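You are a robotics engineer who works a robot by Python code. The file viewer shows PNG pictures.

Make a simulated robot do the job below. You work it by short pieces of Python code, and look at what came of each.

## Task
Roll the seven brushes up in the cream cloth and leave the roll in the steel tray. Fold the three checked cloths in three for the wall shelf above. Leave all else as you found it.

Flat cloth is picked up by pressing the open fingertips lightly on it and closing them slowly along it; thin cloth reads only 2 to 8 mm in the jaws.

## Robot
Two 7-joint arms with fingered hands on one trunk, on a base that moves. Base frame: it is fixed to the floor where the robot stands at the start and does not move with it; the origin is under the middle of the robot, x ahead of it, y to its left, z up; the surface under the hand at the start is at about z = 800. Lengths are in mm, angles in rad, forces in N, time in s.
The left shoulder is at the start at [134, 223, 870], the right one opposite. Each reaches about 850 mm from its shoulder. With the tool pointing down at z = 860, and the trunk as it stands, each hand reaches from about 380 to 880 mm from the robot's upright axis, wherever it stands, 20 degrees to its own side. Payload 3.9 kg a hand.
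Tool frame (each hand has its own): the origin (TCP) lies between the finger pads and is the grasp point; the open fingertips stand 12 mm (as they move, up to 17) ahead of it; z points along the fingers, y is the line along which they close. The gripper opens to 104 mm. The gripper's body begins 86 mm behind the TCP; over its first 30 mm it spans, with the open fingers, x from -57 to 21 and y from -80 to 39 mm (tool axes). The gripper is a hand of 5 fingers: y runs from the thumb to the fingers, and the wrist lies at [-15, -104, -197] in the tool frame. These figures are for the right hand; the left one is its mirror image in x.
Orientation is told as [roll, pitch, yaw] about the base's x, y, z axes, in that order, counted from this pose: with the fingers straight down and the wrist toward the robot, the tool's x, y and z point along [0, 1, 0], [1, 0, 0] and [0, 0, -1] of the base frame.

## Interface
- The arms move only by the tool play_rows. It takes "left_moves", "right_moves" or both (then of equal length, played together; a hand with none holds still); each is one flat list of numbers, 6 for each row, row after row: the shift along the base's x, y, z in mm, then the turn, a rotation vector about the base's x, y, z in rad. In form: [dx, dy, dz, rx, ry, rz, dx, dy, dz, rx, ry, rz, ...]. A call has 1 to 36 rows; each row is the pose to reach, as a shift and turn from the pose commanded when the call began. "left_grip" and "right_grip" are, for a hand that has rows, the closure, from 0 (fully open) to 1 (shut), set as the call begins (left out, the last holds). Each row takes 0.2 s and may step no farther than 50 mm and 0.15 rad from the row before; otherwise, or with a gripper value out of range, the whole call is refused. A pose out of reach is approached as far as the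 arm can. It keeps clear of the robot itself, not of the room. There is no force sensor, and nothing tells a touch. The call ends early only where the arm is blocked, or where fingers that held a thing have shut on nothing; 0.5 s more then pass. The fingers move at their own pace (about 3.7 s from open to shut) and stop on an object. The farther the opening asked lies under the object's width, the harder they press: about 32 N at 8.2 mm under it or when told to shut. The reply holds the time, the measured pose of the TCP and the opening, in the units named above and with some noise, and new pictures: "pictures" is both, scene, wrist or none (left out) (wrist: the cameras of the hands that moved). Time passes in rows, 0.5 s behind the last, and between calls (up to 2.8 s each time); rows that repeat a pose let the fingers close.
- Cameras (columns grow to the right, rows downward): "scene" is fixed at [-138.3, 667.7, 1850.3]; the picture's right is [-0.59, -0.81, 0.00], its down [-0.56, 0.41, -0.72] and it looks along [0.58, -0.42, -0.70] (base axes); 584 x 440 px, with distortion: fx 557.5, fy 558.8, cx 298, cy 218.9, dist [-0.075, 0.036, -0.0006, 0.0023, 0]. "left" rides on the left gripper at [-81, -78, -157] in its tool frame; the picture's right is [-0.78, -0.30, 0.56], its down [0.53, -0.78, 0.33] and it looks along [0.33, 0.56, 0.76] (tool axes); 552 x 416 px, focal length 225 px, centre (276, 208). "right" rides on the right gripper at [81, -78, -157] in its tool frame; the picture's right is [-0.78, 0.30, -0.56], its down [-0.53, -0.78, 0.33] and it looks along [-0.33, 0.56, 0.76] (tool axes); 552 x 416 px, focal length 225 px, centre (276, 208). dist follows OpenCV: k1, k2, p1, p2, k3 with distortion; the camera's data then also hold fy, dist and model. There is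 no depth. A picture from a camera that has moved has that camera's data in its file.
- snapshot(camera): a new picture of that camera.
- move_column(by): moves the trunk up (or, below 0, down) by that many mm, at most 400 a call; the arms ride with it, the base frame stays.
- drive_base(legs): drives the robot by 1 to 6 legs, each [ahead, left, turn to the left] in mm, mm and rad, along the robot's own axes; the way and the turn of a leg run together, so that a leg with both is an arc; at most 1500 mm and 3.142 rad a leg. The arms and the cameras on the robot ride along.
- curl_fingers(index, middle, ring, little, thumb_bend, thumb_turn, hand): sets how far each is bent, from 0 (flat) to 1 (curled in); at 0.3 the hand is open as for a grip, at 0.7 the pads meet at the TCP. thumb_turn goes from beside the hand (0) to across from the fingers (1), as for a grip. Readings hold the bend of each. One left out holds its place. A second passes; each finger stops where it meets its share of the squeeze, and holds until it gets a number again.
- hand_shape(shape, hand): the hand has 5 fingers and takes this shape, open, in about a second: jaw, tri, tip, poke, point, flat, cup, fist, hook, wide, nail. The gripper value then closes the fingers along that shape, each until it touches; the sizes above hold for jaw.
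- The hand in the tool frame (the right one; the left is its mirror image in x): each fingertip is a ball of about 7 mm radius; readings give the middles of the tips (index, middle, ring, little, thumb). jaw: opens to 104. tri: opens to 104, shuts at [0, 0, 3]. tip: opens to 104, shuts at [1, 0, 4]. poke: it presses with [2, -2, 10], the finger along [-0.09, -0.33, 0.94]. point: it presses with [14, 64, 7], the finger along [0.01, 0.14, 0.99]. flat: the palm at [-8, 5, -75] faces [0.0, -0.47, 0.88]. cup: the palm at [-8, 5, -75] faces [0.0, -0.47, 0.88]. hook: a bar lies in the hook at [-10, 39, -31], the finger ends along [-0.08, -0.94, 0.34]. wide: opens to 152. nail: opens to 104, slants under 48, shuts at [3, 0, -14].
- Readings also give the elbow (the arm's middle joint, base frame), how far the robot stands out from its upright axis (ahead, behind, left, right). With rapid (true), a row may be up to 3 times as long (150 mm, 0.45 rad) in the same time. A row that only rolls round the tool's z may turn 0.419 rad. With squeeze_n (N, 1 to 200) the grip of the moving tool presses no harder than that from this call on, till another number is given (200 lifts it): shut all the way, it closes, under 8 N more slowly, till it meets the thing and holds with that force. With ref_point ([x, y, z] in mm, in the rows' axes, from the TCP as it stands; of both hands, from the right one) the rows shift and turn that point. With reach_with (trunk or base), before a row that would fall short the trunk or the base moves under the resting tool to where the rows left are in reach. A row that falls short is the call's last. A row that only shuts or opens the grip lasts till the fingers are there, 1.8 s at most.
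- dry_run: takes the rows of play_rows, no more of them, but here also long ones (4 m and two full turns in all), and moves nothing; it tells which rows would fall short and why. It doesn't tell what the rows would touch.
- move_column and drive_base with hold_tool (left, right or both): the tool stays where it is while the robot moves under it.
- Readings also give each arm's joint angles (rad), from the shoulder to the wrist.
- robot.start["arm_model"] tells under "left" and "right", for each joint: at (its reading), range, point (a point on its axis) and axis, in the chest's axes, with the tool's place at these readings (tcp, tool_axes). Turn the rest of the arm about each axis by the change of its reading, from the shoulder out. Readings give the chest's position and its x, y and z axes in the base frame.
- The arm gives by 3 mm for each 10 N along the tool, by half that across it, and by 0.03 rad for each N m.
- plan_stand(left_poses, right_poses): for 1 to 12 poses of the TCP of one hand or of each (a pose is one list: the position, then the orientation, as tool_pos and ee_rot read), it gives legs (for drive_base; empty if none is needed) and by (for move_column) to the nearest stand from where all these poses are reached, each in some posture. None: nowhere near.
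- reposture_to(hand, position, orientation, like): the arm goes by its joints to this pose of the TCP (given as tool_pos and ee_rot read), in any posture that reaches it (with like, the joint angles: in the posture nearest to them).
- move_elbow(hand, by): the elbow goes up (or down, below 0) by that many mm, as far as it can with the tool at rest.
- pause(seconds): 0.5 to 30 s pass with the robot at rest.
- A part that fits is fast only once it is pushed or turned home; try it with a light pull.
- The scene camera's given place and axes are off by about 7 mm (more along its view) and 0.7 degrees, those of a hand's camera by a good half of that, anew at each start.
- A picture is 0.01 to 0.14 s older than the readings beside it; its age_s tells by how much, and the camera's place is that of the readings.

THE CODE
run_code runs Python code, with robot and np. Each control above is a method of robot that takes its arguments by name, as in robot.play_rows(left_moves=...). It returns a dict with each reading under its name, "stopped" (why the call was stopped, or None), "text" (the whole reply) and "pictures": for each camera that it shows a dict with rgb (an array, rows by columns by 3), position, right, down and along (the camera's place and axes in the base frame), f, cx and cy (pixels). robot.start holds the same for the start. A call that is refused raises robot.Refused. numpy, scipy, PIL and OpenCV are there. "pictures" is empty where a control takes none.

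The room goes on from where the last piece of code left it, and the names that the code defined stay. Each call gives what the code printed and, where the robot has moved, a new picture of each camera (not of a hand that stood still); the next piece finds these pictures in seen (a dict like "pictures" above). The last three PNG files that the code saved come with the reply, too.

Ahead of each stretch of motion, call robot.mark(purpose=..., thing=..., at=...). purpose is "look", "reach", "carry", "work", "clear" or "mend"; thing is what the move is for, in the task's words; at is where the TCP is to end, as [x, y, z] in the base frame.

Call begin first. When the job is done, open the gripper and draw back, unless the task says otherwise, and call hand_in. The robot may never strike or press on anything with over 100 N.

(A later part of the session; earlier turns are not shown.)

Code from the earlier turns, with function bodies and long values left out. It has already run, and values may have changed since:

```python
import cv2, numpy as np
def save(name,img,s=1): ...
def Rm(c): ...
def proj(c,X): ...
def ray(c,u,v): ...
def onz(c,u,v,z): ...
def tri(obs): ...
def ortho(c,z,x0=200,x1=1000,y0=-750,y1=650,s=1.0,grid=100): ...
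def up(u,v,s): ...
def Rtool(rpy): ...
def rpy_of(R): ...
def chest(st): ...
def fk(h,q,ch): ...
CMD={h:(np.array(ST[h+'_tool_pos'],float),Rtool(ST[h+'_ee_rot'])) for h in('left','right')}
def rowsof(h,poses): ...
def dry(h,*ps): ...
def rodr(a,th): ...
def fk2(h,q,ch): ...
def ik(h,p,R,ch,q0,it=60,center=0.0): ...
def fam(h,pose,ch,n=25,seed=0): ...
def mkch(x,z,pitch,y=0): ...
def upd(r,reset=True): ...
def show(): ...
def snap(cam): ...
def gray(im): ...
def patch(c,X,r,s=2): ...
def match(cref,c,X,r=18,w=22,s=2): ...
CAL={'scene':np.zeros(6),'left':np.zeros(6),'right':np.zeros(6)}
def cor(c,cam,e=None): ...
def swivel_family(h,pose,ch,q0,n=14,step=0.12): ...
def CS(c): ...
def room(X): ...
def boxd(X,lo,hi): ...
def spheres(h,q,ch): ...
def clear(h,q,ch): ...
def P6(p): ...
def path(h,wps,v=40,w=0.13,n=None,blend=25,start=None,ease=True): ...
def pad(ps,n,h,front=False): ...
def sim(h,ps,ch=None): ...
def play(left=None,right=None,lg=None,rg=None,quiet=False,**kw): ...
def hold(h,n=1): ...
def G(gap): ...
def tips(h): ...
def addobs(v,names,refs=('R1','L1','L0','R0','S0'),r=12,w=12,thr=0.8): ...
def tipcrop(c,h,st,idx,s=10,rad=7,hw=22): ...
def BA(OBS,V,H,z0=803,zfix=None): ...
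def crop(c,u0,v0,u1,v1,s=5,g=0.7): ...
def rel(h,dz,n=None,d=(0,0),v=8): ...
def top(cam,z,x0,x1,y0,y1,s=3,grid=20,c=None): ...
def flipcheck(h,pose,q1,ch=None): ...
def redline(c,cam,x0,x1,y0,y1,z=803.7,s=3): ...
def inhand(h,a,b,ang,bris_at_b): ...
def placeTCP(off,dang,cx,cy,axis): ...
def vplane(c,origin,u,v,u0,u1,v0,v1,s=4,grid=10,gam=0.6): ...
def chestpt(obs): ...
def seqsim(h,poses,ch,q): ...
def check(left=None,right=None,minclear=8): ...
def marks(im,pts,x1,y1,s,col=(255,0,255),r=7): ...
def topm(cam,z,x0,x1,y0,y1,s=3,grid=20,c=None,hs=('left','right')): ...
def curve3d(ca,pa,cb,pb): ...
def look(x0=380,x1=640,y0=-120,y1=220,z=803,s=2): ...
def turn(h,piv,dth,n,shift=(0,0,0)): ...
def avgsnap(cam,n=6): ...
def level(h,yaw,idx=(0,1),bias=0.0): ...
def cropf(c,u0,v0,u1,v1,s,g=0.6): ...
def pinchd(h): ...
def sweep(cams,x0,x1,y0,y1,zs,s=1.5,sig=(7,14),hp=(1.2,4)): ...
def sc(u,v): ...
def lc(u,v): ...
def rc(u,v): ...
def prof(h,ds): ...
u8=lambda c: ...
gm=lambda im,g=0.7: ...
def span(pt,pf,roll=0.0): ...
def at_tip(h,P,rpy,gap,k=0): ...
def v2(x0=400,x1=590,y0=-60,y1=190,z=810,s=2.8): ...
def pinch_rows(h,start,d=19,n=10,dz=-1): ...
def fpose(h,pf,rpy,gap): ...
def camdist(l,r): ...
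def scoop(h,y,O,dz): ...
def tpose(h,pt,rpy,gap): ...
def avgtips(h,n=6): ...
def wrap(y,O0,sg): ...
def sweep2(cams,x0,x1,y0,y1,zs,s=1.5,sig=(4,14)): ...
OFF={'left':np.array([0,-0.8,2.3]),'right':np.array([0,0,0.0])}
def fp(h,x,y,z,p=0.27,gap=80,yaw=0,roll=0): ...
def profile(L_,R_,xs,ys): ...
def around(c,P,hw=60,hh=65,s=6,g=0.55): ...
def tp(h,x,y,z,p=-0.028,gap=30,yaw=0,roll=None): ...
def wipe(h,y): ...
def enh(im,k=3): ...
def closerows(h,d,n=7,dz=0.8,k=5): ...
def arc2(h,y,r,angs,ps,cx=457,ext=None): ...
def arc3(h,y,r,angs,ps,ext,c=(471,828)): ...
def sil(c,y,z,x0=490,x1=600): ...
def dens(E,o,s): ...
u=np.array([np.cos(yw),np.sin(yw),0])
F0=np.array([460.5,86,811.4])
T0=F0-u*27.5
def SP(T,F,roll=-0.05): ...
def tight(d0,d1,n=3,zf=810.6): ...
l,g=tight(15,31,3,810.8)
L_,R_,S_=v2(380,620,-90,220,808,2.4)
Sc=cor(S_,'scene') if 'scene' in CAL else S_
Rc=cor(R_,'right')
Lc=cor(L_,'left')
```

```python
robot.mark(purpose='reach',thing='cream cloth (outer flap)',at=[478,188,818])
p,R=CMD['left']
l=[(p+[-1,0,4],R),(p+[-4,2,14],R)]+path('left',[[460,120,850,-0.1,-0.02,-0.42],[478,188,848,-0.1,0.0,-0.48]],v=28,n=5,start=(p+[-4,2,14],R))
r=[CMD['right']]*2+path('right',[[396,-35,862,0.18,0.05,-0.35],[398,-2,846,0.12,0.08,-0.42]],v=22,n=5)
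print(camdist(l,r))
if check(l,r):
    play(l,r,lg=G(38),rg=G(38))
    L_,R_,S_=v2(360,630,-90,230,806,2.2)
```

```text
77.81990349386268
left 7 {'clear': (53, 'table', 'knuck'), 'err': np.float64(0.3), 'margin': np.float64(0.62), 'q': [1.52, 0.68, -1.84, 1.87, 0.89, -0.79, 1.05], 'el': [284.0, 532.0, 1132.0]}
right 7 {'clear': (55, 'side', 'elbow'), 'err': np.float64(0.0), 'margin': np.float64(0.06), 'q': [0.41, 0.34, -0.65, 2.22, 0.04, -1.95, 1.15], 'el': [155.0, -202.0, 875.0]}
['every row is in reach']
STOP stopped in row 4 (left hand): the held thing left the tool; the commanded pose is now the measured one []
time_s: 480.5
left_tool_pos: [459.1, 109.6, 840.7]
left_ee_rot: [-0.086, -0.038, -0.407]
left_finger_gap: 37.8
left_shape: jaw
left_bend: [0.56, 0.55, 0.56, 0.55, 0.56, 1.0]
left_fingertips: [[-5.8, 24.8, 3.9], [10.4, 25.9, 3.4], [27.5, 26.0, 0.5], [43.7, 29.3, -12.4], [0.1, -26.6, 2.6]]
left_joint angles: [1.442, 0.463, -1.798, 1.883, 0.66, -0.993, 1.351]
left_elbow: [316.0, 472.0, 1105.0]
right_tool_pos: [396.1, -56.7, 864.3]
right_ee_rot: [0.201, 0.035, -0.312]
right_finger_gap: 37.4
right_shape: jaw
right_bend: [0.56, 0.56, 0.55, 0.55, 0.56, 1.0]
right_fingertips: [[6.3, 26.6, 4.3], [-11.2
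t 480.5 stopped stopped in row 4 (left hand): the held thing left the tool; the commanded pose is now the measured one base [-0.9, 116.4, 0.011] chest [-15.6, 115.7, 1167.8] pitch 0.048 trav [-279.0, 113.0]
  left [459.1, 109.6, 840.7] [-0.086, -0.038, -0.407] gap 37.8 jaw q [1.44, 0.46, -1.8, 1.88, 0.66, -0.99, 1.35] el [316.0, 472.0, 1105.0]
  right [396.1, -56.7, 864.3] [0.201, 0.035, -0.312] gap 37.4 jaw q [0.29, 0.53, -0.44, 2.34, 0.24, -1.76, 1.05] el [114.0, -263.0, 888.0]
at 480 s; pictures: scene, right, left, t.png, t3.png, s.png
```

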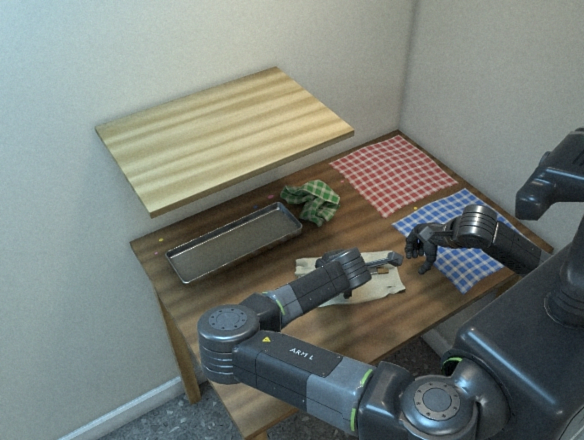

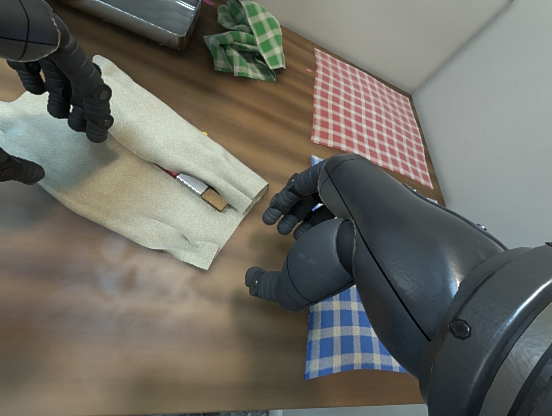

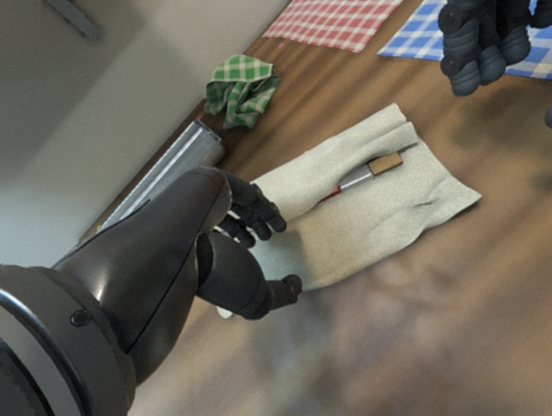

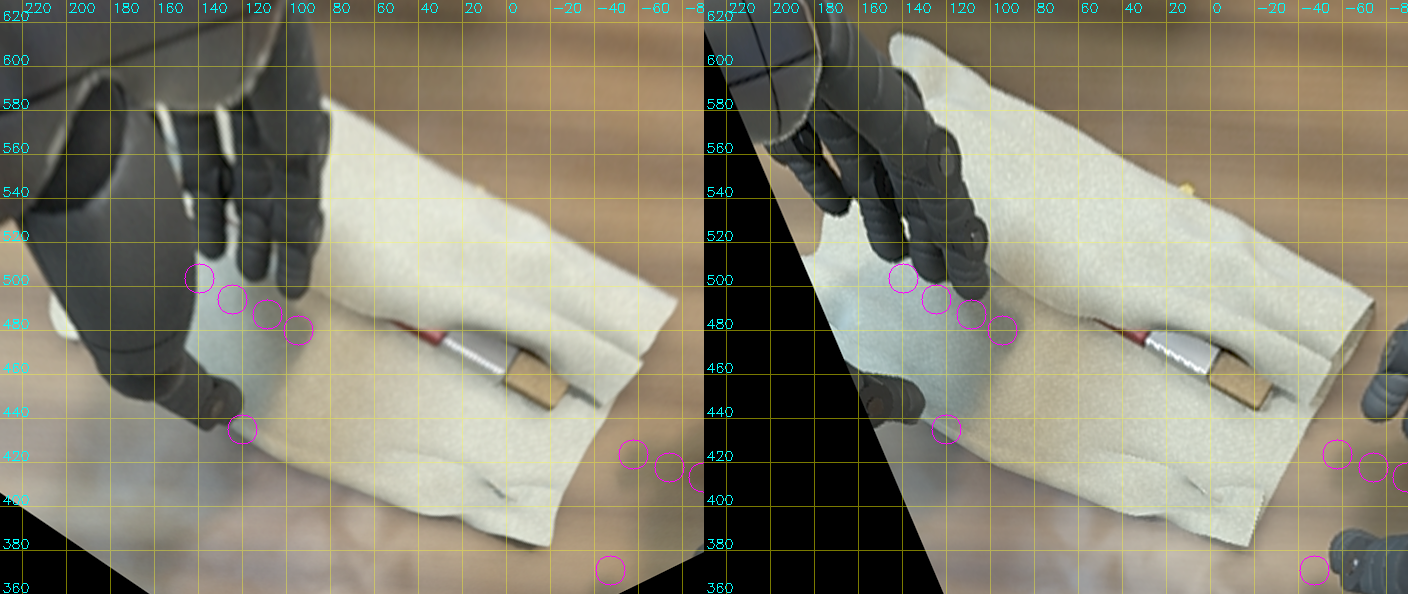

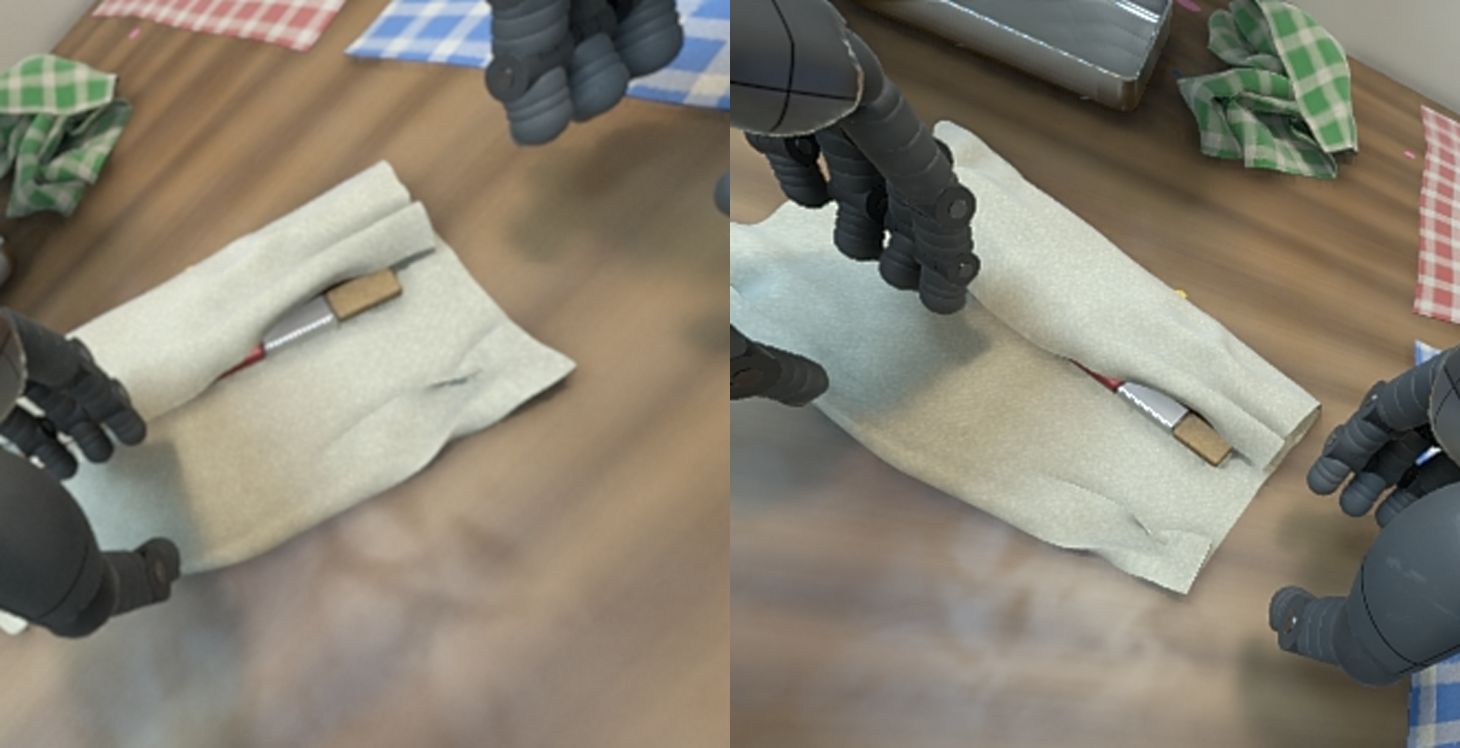

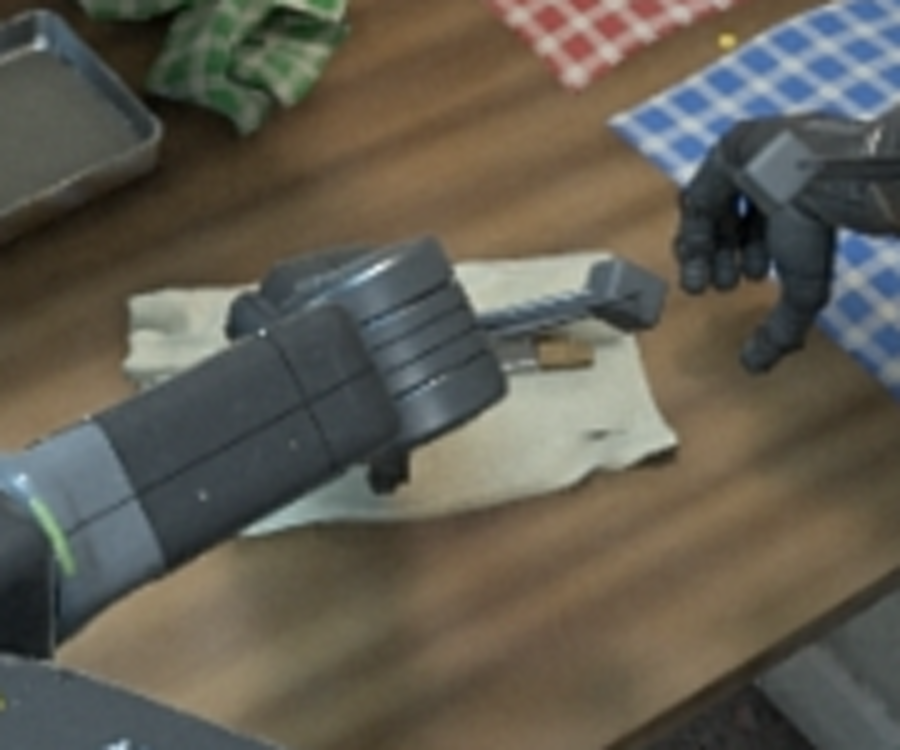

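```python
l=path('left',[[470,150,850,-0.1,-0.02,-0.45],[480,188,848,-0.1,0.0,-0.48]],v=26,n=4)
r=path('right',[[397,-25,858,0.16,0.08,-0.36],[398,0,846,0.12,0.12,-0.38]],v=22,n=4)
print(camdist(l,r))
if check(l,r):
    play(l,r)
    L_,R_,S_=v2(360,630,-90,230,806,2.2)
```

```text
80.14648628373946
left 4 {'clear': (77, 'table', 'knuck'), 'err': np.float64(0.0), 'margin': np.float64(0.62), 'q': [1.53, 0.67, -1.85, 1.87, 0.89, -0.78, 1.05], 'el': [285.0, 530.0, 1135.0]}
right 4 {'clear': (55, 'table', 'elbow'), 'err': np.float64(0.0), 'margin': np.float64(0.06), 'q': [0.43, 0.34, -0.63, 2.21, 0.1, -1.95, 1.12], 'el': [158.0, -203.0, 877.0]}
['every row is in reach']
t 482.3 stopped None base [-0.9, 116.4, 0.011] chest [-15.4, 117.0, 1168.0] pitch 0.048 trav [-279.0, 113.0]
  left [480.3, 188.7, 848.1] [-0.098, 0.0, -0.483] gap 37.8 jaw q [1.52, 0.67, -1.85, 1.87, 0.88, -0.78, 1.05] el [286.0, 531.0, 1132.0]
  right [397.7, -0.2, 846.3] [0.119, 0.122, -0.377] gap 37.4 jaw q [0.41, 0.34, -0.62, 2.21, 0.1, -1.94, 1.11] el [154.0, -203.0, 876.0]
at 482 s; pictures: scene, right, left, t.png, t3.png, s.png
```

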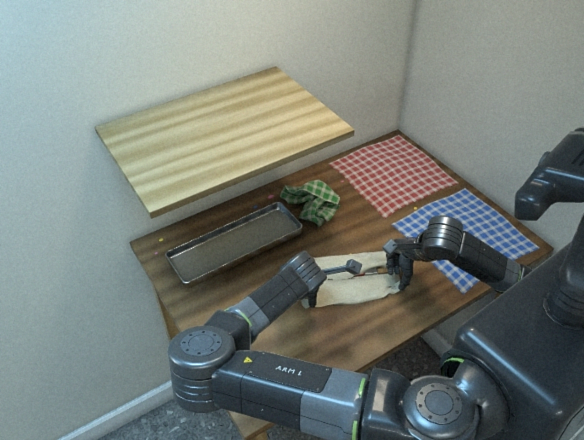

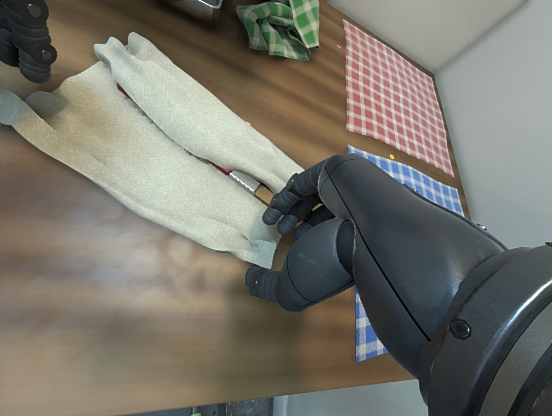

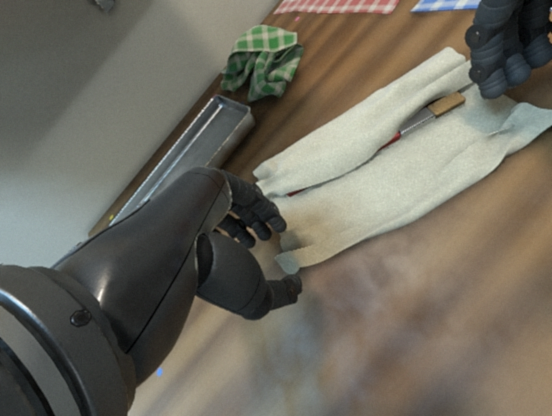

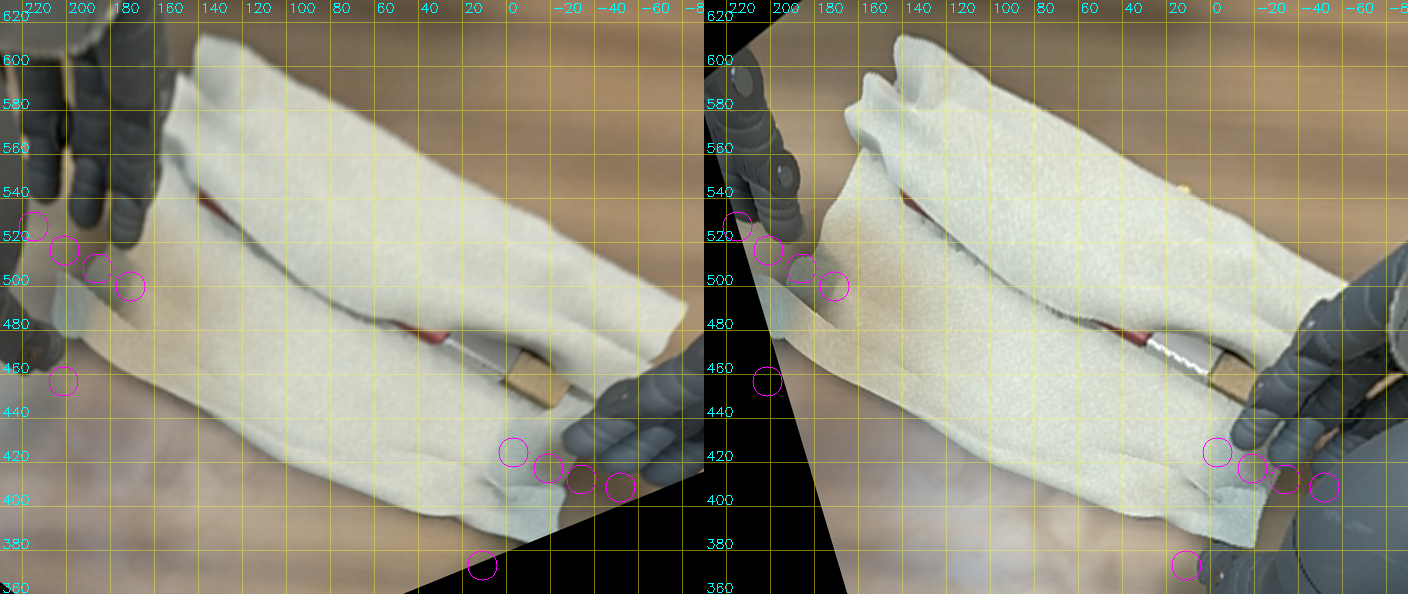

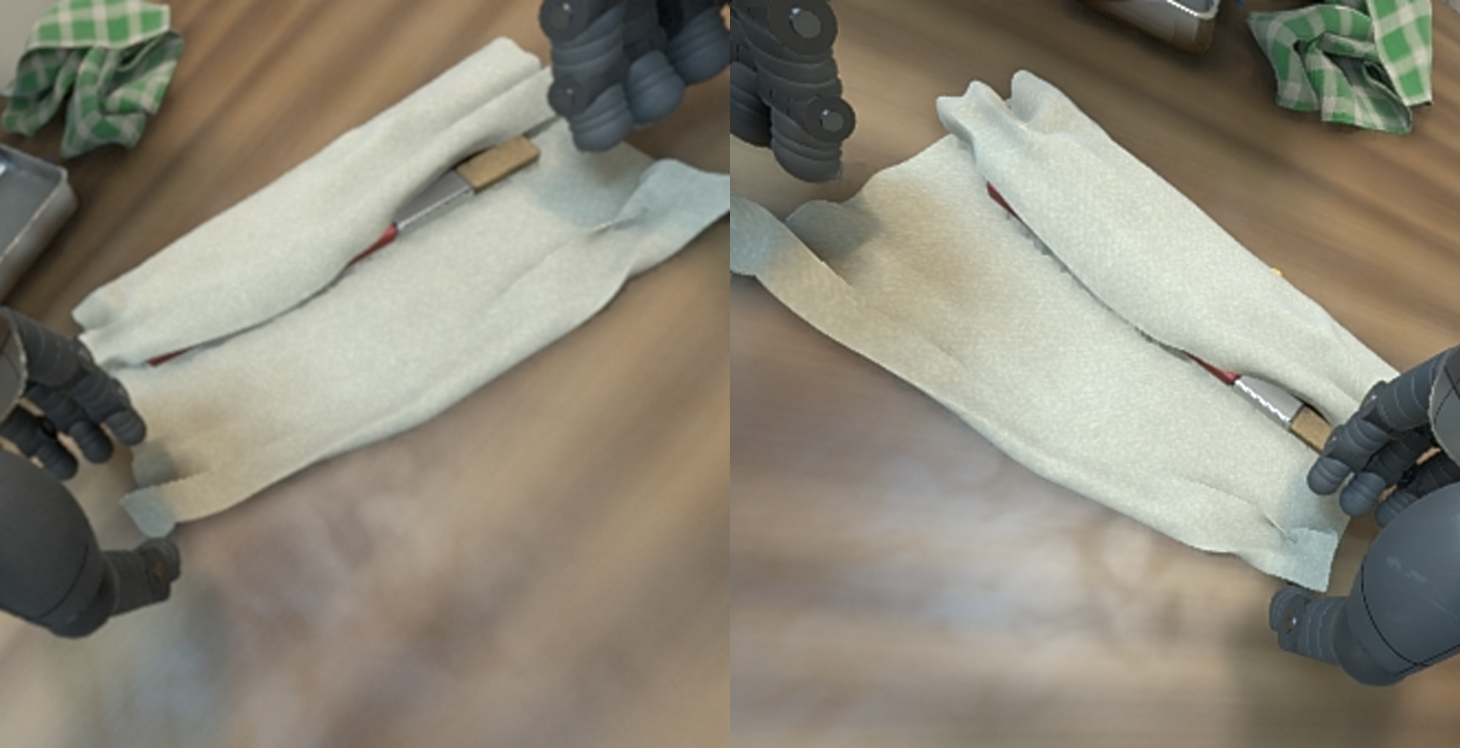

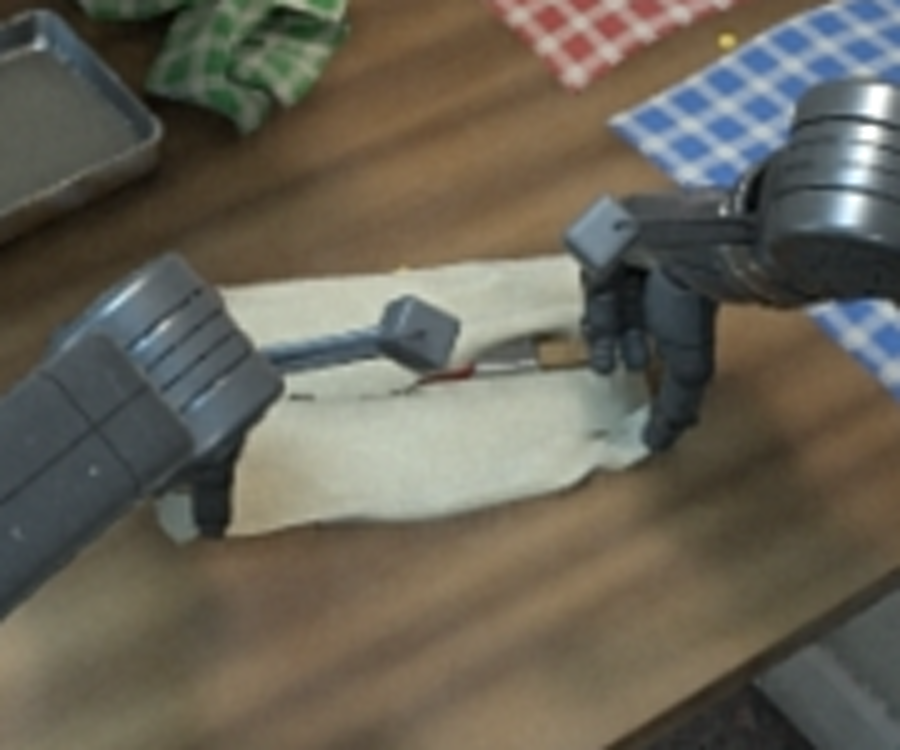

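```python
def SPh(h,T,yaw,L,zf,roll):
    T=np.array(T,float);F=T+L*np.array([np.cos(yaw),np.sin(yaw),0]);F[2]=zf
    (P,R),g=span(T,F,roll=roll);return (P+OFF[h],R)
A=SPh('left',[465,189,808.0],-0.55,52,810.6,-0.03);B=SPh('right',[379,6,807.8],-0.27,52,810.4,0.03)
print(A[0],rpy_of(A[1]),B[0],rpy_of(B[1]))
l=path('left',[(A[0]+[0,0,12],A[1]),A],v=[14,6],n=5);r=path('right',[(B[0]+[0,0,12],B[1]),B],v=[14,6],n=5)
print(camdist(l,r))
if check(l,r):
    play(l,r);print(tips('left').round(1),tips('right').round(1))
    L_=avgsnap('left',4);R_=avgsnap('right',4)
    save('a.png',np.hstack([enh(around(L_,A[0],50,55,7,0.8),1.5),enh(around(R_,B[0],50,55,7,0.8),1.5)]))
```

```text
[487.01186698 174.81699944 814.78960193] [-0.03       -0.07485985 -0.55      ] [403.80188751  -0.96371795 812.28960193] [ 0.03       -0.07485985 -0.27      ]
68.72748157099394
left 5 {'clear': (50, 'table', 'knuck'), 'err': np.float64(0.3), 'margin': np.float64(0.65), 'q': [1.43, 0.62, -1.85, 1.83, 0.67, -0.74, 1.09], 'el': [290.0, 519.0, 1107.0]}
right 5 {'clear': (47, 'table', 'knuck'), 'err': np.float64(0.1), 'margin': np.float64(0.1), 'q': [0.37, 0.42, -0.8, 2.19, -0.11, -1.75, 1.1], 'el': [138.0, -225.0, 877.0]}
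['every row is in reach']
t 483.7 stopped None base [-0.9, 116.4, 0.011] chest [-15.9, 117.0, 1168.1] pitch 0.048 trav [-279.0, 113.0]
  left [486.4, 175.1, 814.6] [-0.03, -0.077, -0.55] gap 37.8 jaw q [1.42, 0.63, -1.84, 1.83, 0.65, -0.75, 1.09] el [289.0, 520.0, 1102.0]
  right [403.4, -0.9, 813.7] [0.026, -0.072, -0.267] gap 37.8 jaw q [0.36, 0.42, -0.8, 2.18, -0.11, -1.75, 1.09] el [136.0, -224.0, 876.9]
[[505.  155.8 812.2]
 [514.  170.2 812.9]
 [522.9 184.9 815.3]
 [533.6 197.8 827.9]
 [464.  188.9 810. ]] [[431.   -1.8 811.5]
 [425.7 -18.5 811.3]
 [421.9 -33.6 815.4]
 [418.7 -50.3 826.6]
 [377.9   6.8 809.1]]
crop 227 194 7
crop 223 192 7
at 484 s; pictures: scene, right, left, a.png
```

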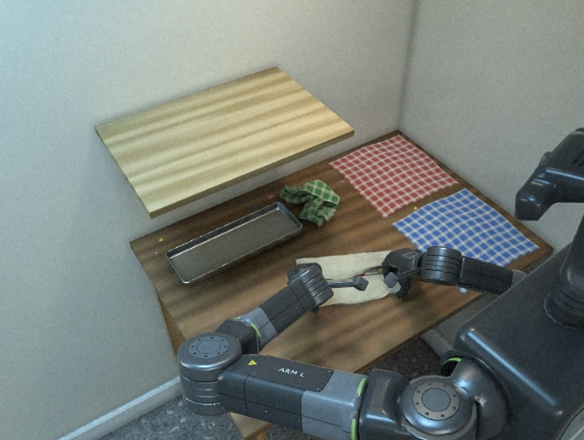

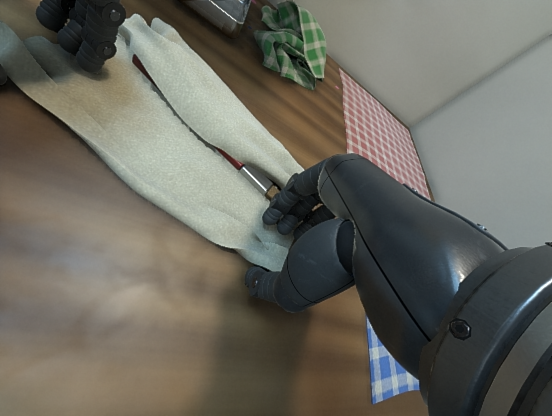

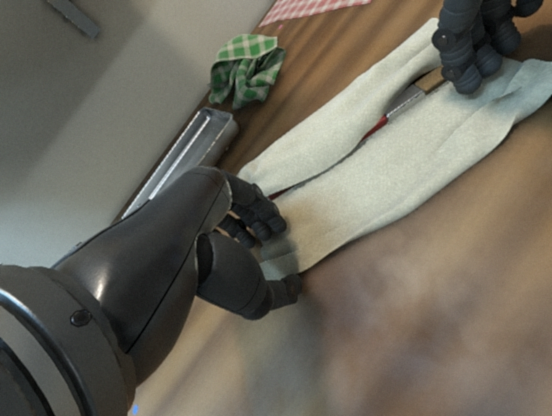

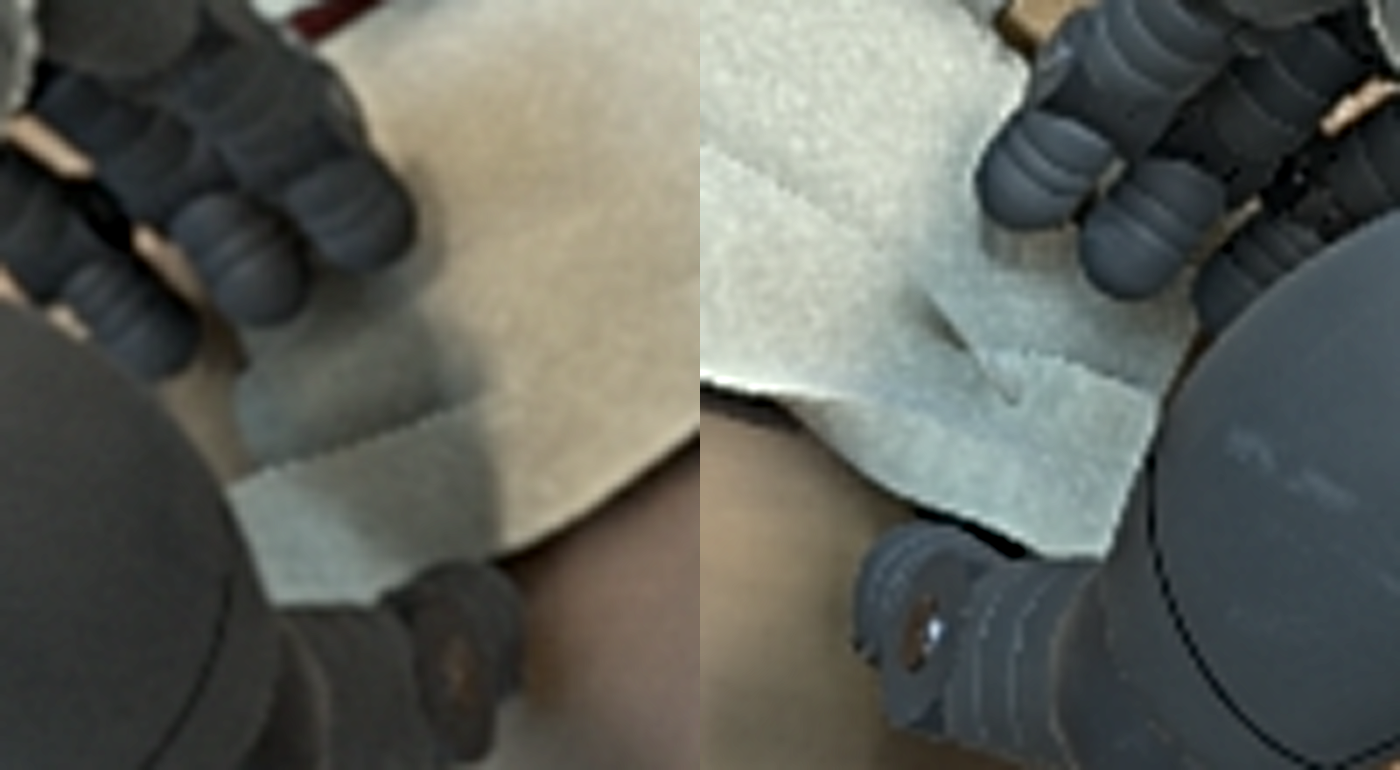

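```python
robot.mark(purpose='work',thing='cream cloth (wrap the outer flap over the bundle)',at=[600,112,826])
l=pinch_rows('left',CMD['left'],12,7,0);r=pinch_rows('right',CMD['right'],12,7,-0.5)
l+=[l[-1]];r+=[r[-1]]
play(l,r,lg=1,rg=1,squeeze_n=12,quiet=True)
print(pinchd('left'),pinchd('right'))
if 12.4<max(pinchd('left'))<19 and 12.4<max(pinchd('right'))<19:
    l=rel('left',20,3,(9,-5));r=rel('right',18,3,(10,-5))
    play(l,r);print(pinchd('left'),pinchd('right'))
L_,R_,S_=v2(360,630,-90,230,806,2.2)
```

```text
[10.7 13.9] [13.2 15.8]
t 487.0 stopped None base [-0.9, 116.4, 0.011] chest [-15.4, 116.9, 1167.4] pitch 0.049 trav [-279.0, 113.0]
  left [485.4, 176.3, 835.0] [-0.03, -0.077, -0.55] gap 0.0 jaw q [1.48, 0.64, -1.85, 1.87, 0.7, -0.77, 1.09] el [290.0, 523.0, 1118.0]
  right [401.1, -3.0, 830.7] [0.024, -0.072, -0.267] gap 0.0 jaw q [0.39, 0.42, -0.79, 2.23, -0.09, -1.81, 1.08] el [144.0, -225.0, 880.0]
[ 9.9 10.1] [ 8.3 11.7]
at 487 s; pictures: scene, right, left, t.png, t3.png, s.png
```

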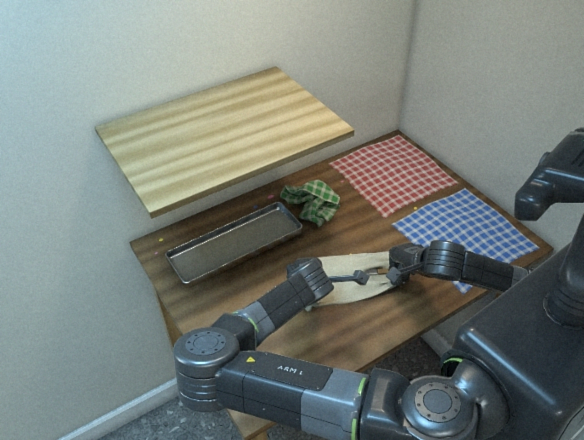

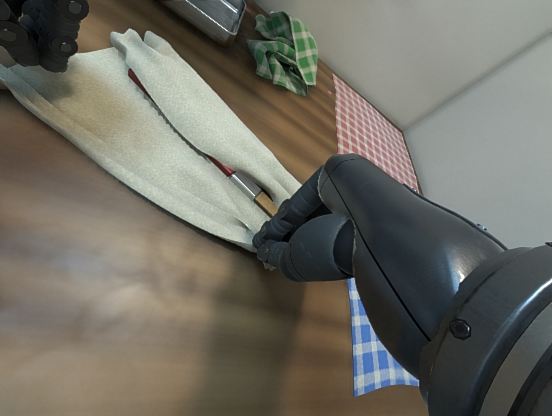

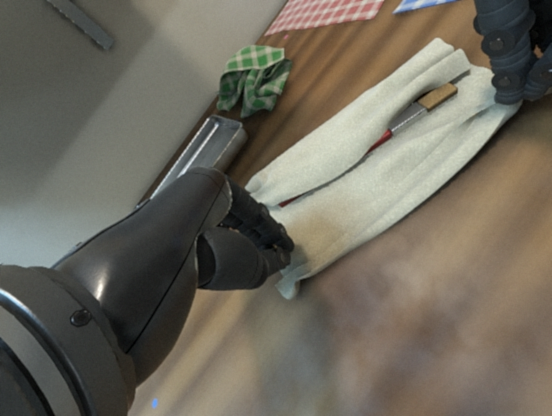

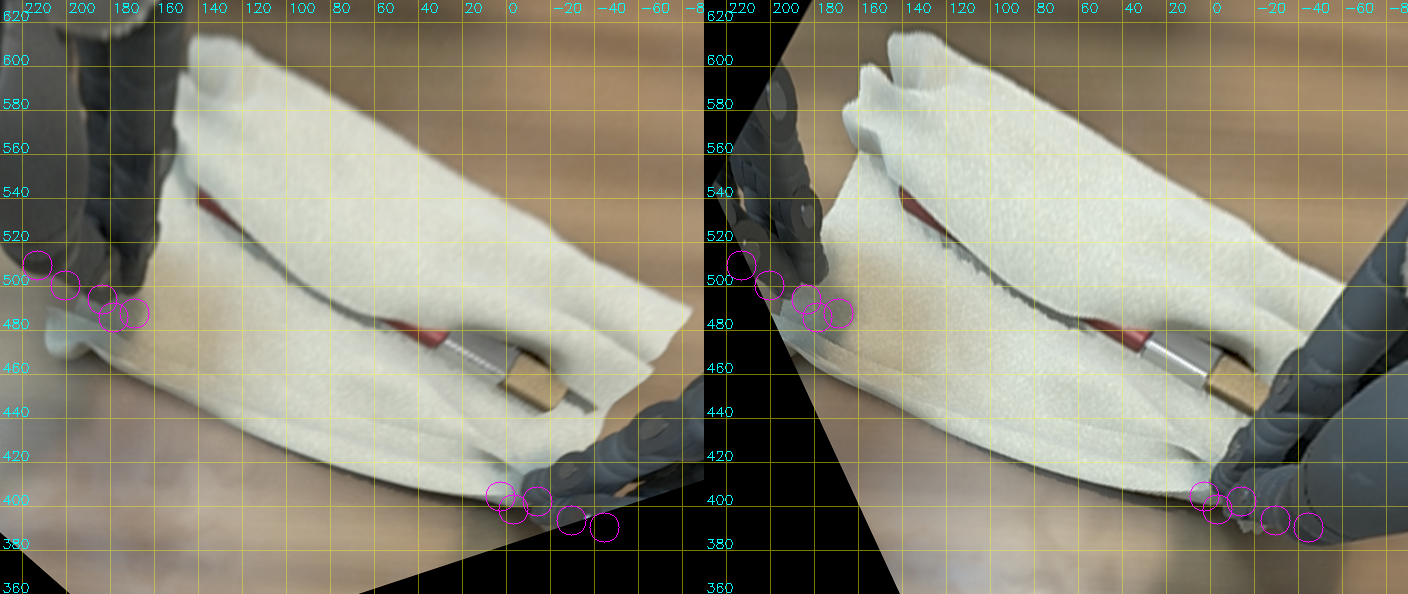

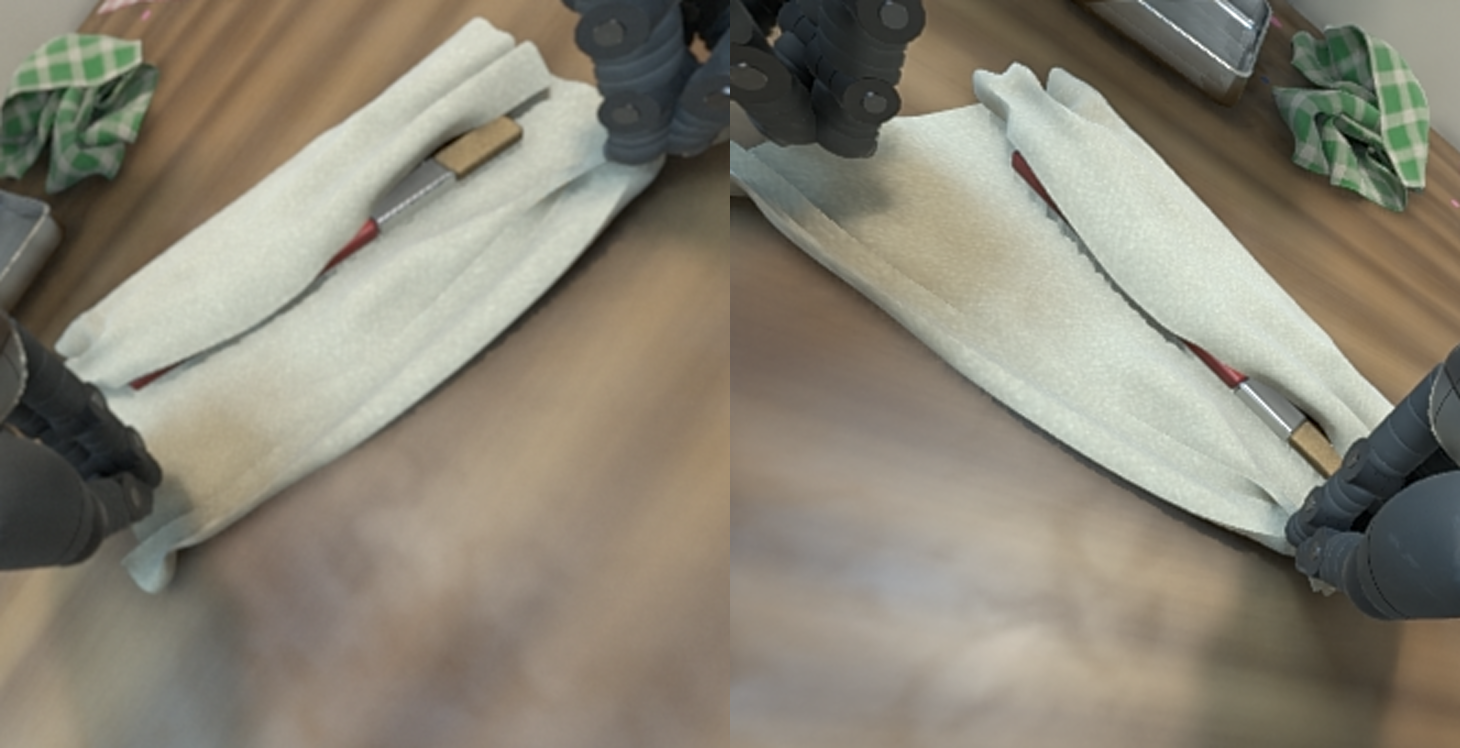

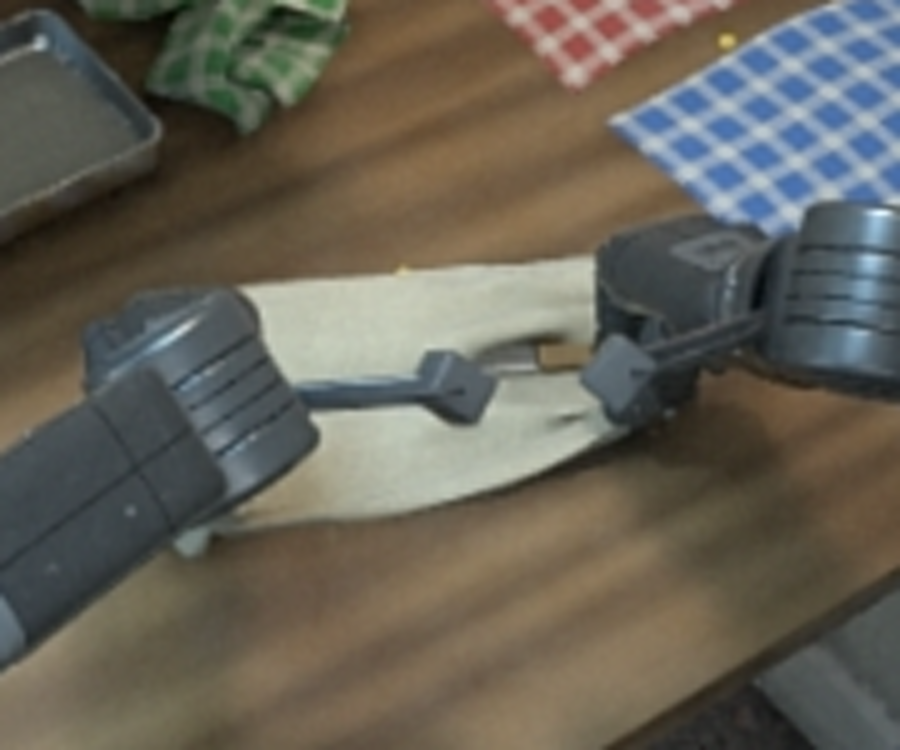

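```python
L_=avgsnap('left',6);R_=avgsnap('right',6)
save('a.png',np.hstack([enh(around(L_,[480,180,815],50,55,7,0.8),1.5),enh(around(R_,[403,0,820],50,55,7,0.8),1.5)]))
save('b.png',np.hstack([enh(cropf(R_,0,20,110,150,6,0.8),1.5),enh(cropf(L_,442,40,552,170,6,0.8),1.5)]))
print(tips('left').round(1),tips('right').round(1))
```

```text
crop 241 208 7
crop 214 193 7
[[487.5 168.9 831.1]
 [494.1 183.6 830.2]
 [500.1 200.2 834. ]
 [509.4 213.2 845.9]
 [485.7 178.5 832.5]] [[404.5   2.5 827.1]
 [401.9 -14.3 825.3]
 [393.3 -29.9 829.7]
 [390.2 -44.8 841.6]
 [398.5  -3.2 827. ]]
at 488 s; pictures: a.png, b.png
```

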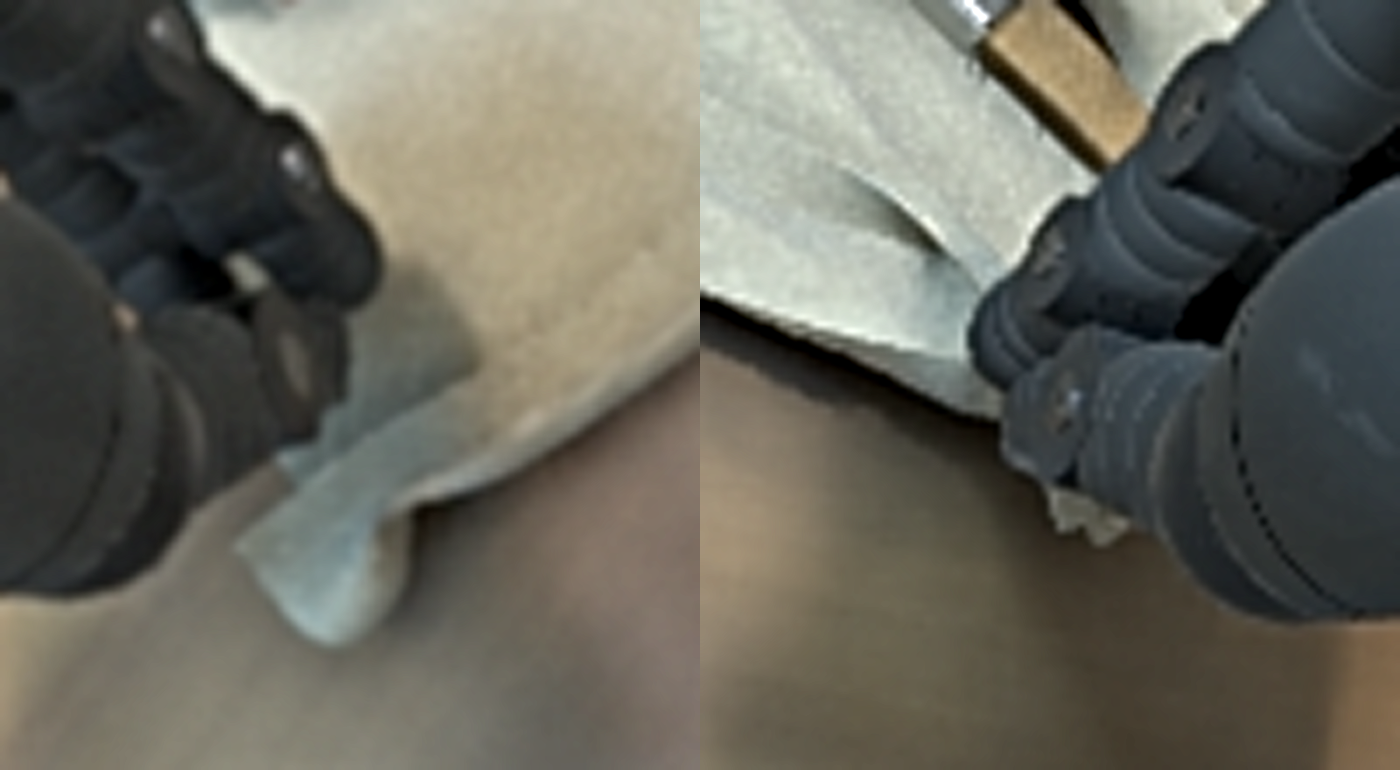

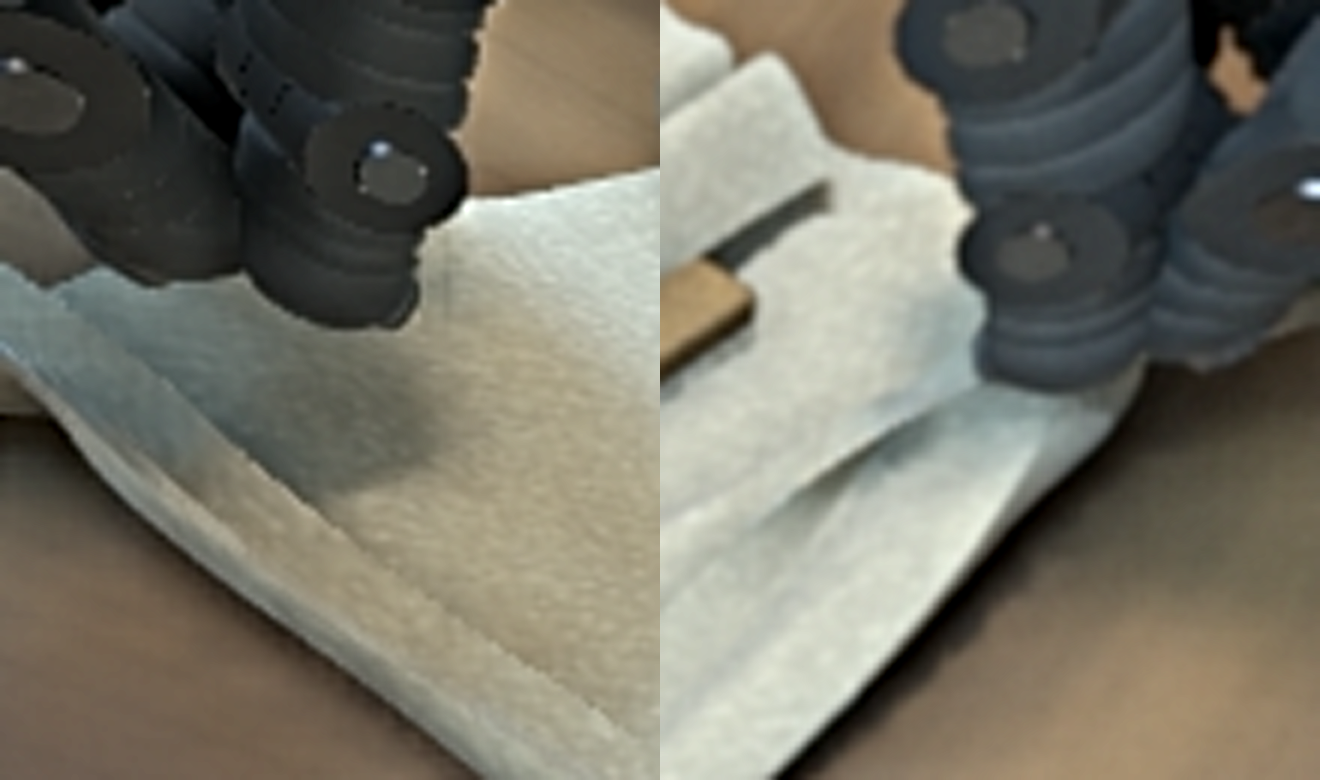

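```python
robot.mark(purpose='mend',thing='cream cloth (regrip the outer flap on the left)',at=[478,190,813])
A=SPh('left',[459,202,807.3],-0.55,42,807.6,-0.02);print(A[0],rpy_of(A[1]))
l=path('left',[(A[0]+[2,-4,24],A[1]),(A[0]+[0,0,18],A[1])],v=8,n=4)
l+=path('left',[A],v=6,n=3,start=l[-1])
play(l,None,lg=G(28),quiet=True);print(tips('left').round(1))
L_=avgsnap('left',4);R_=avgsnap('right',4)
save('a.png',np.hstack([enh(around(L_,A[0],50,55,7,0.8),1.5),enh(cropf(R_,0,20,100,130,7,0.8),1.5)]))
```

```text
[476.83263402 190.34178527 812.94704101] [-0.02       -0.03807683 -0.55      ]
[[491.4 173.9 810. ]
 [500.2 188.9 809. ]
 [508.9 201.6 813.4]
 [517.9 215.5 824.7]
 [457.5 201.7 809. ]]
crop 227 194 7
at 490 s; pictures: scene, left, a.png
```

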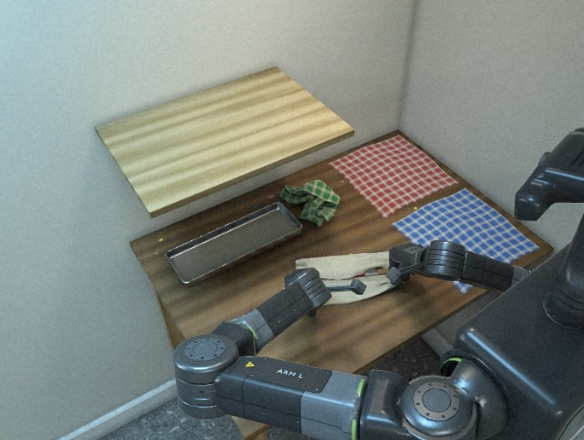

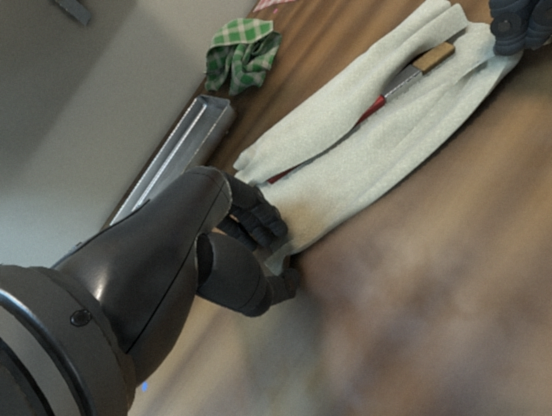

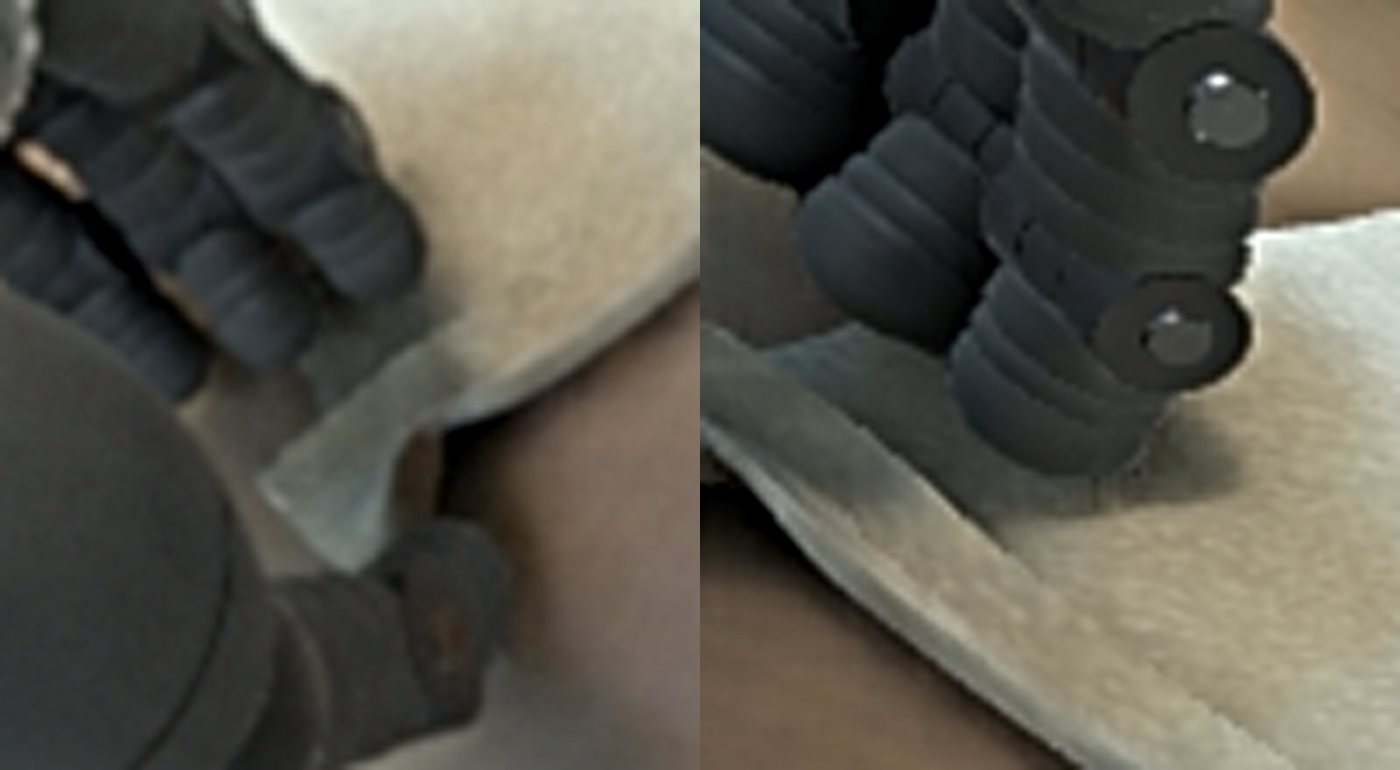

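```python
w=np.array([-0.52,-0.85,0])
l=prof('left',[w*2+[0,0,1],w*4+[0,0,1],w*5+[0,0,1],w*5+[0,0,1],w*5+[0,0,1],w*5+[0,0,1]])
play(l,None,lg=1,squeeze_n=12,quiet=True);print(pinchd('left'))
if 12.4<max(pinchd('left'))<19:
    play(rel('left',22,3,(11,-6)),None);print(pinchd('left'),pinchd('right'))
L_,R_,S_=v2(360,630,-90,230,806,2.2)
```

```text
[12.2 13.3]
t 492.9 stopped None base [-0.9, 116.4, 0.011] chest [-15.4, 116.9, 1167.4] pitch 0.049 trav [-279.0, 113.0]
  left [485.0, 179.7, 836.3] [-0.018, -0.04, -0.55] gap 0.0 jaw q [1.49, 0.63, -1.85, 1.86, 0.76, -0.79, 1.04] el [292.0, 521.0, 1121.0]
  right [401.2, -3.0, 830.7] [0.024, -0.072, -0.267] gap 0.0 jaw q [0.39, 0.42, -0.79, 2.22, -0.09, -1.81, 1.08] el [144.0, -225.0, 880.0]
[11.3 13.6] [ 8.3 11.7]
at 493 s; pictures: scene, left, t.png, t3.png, s.png
```

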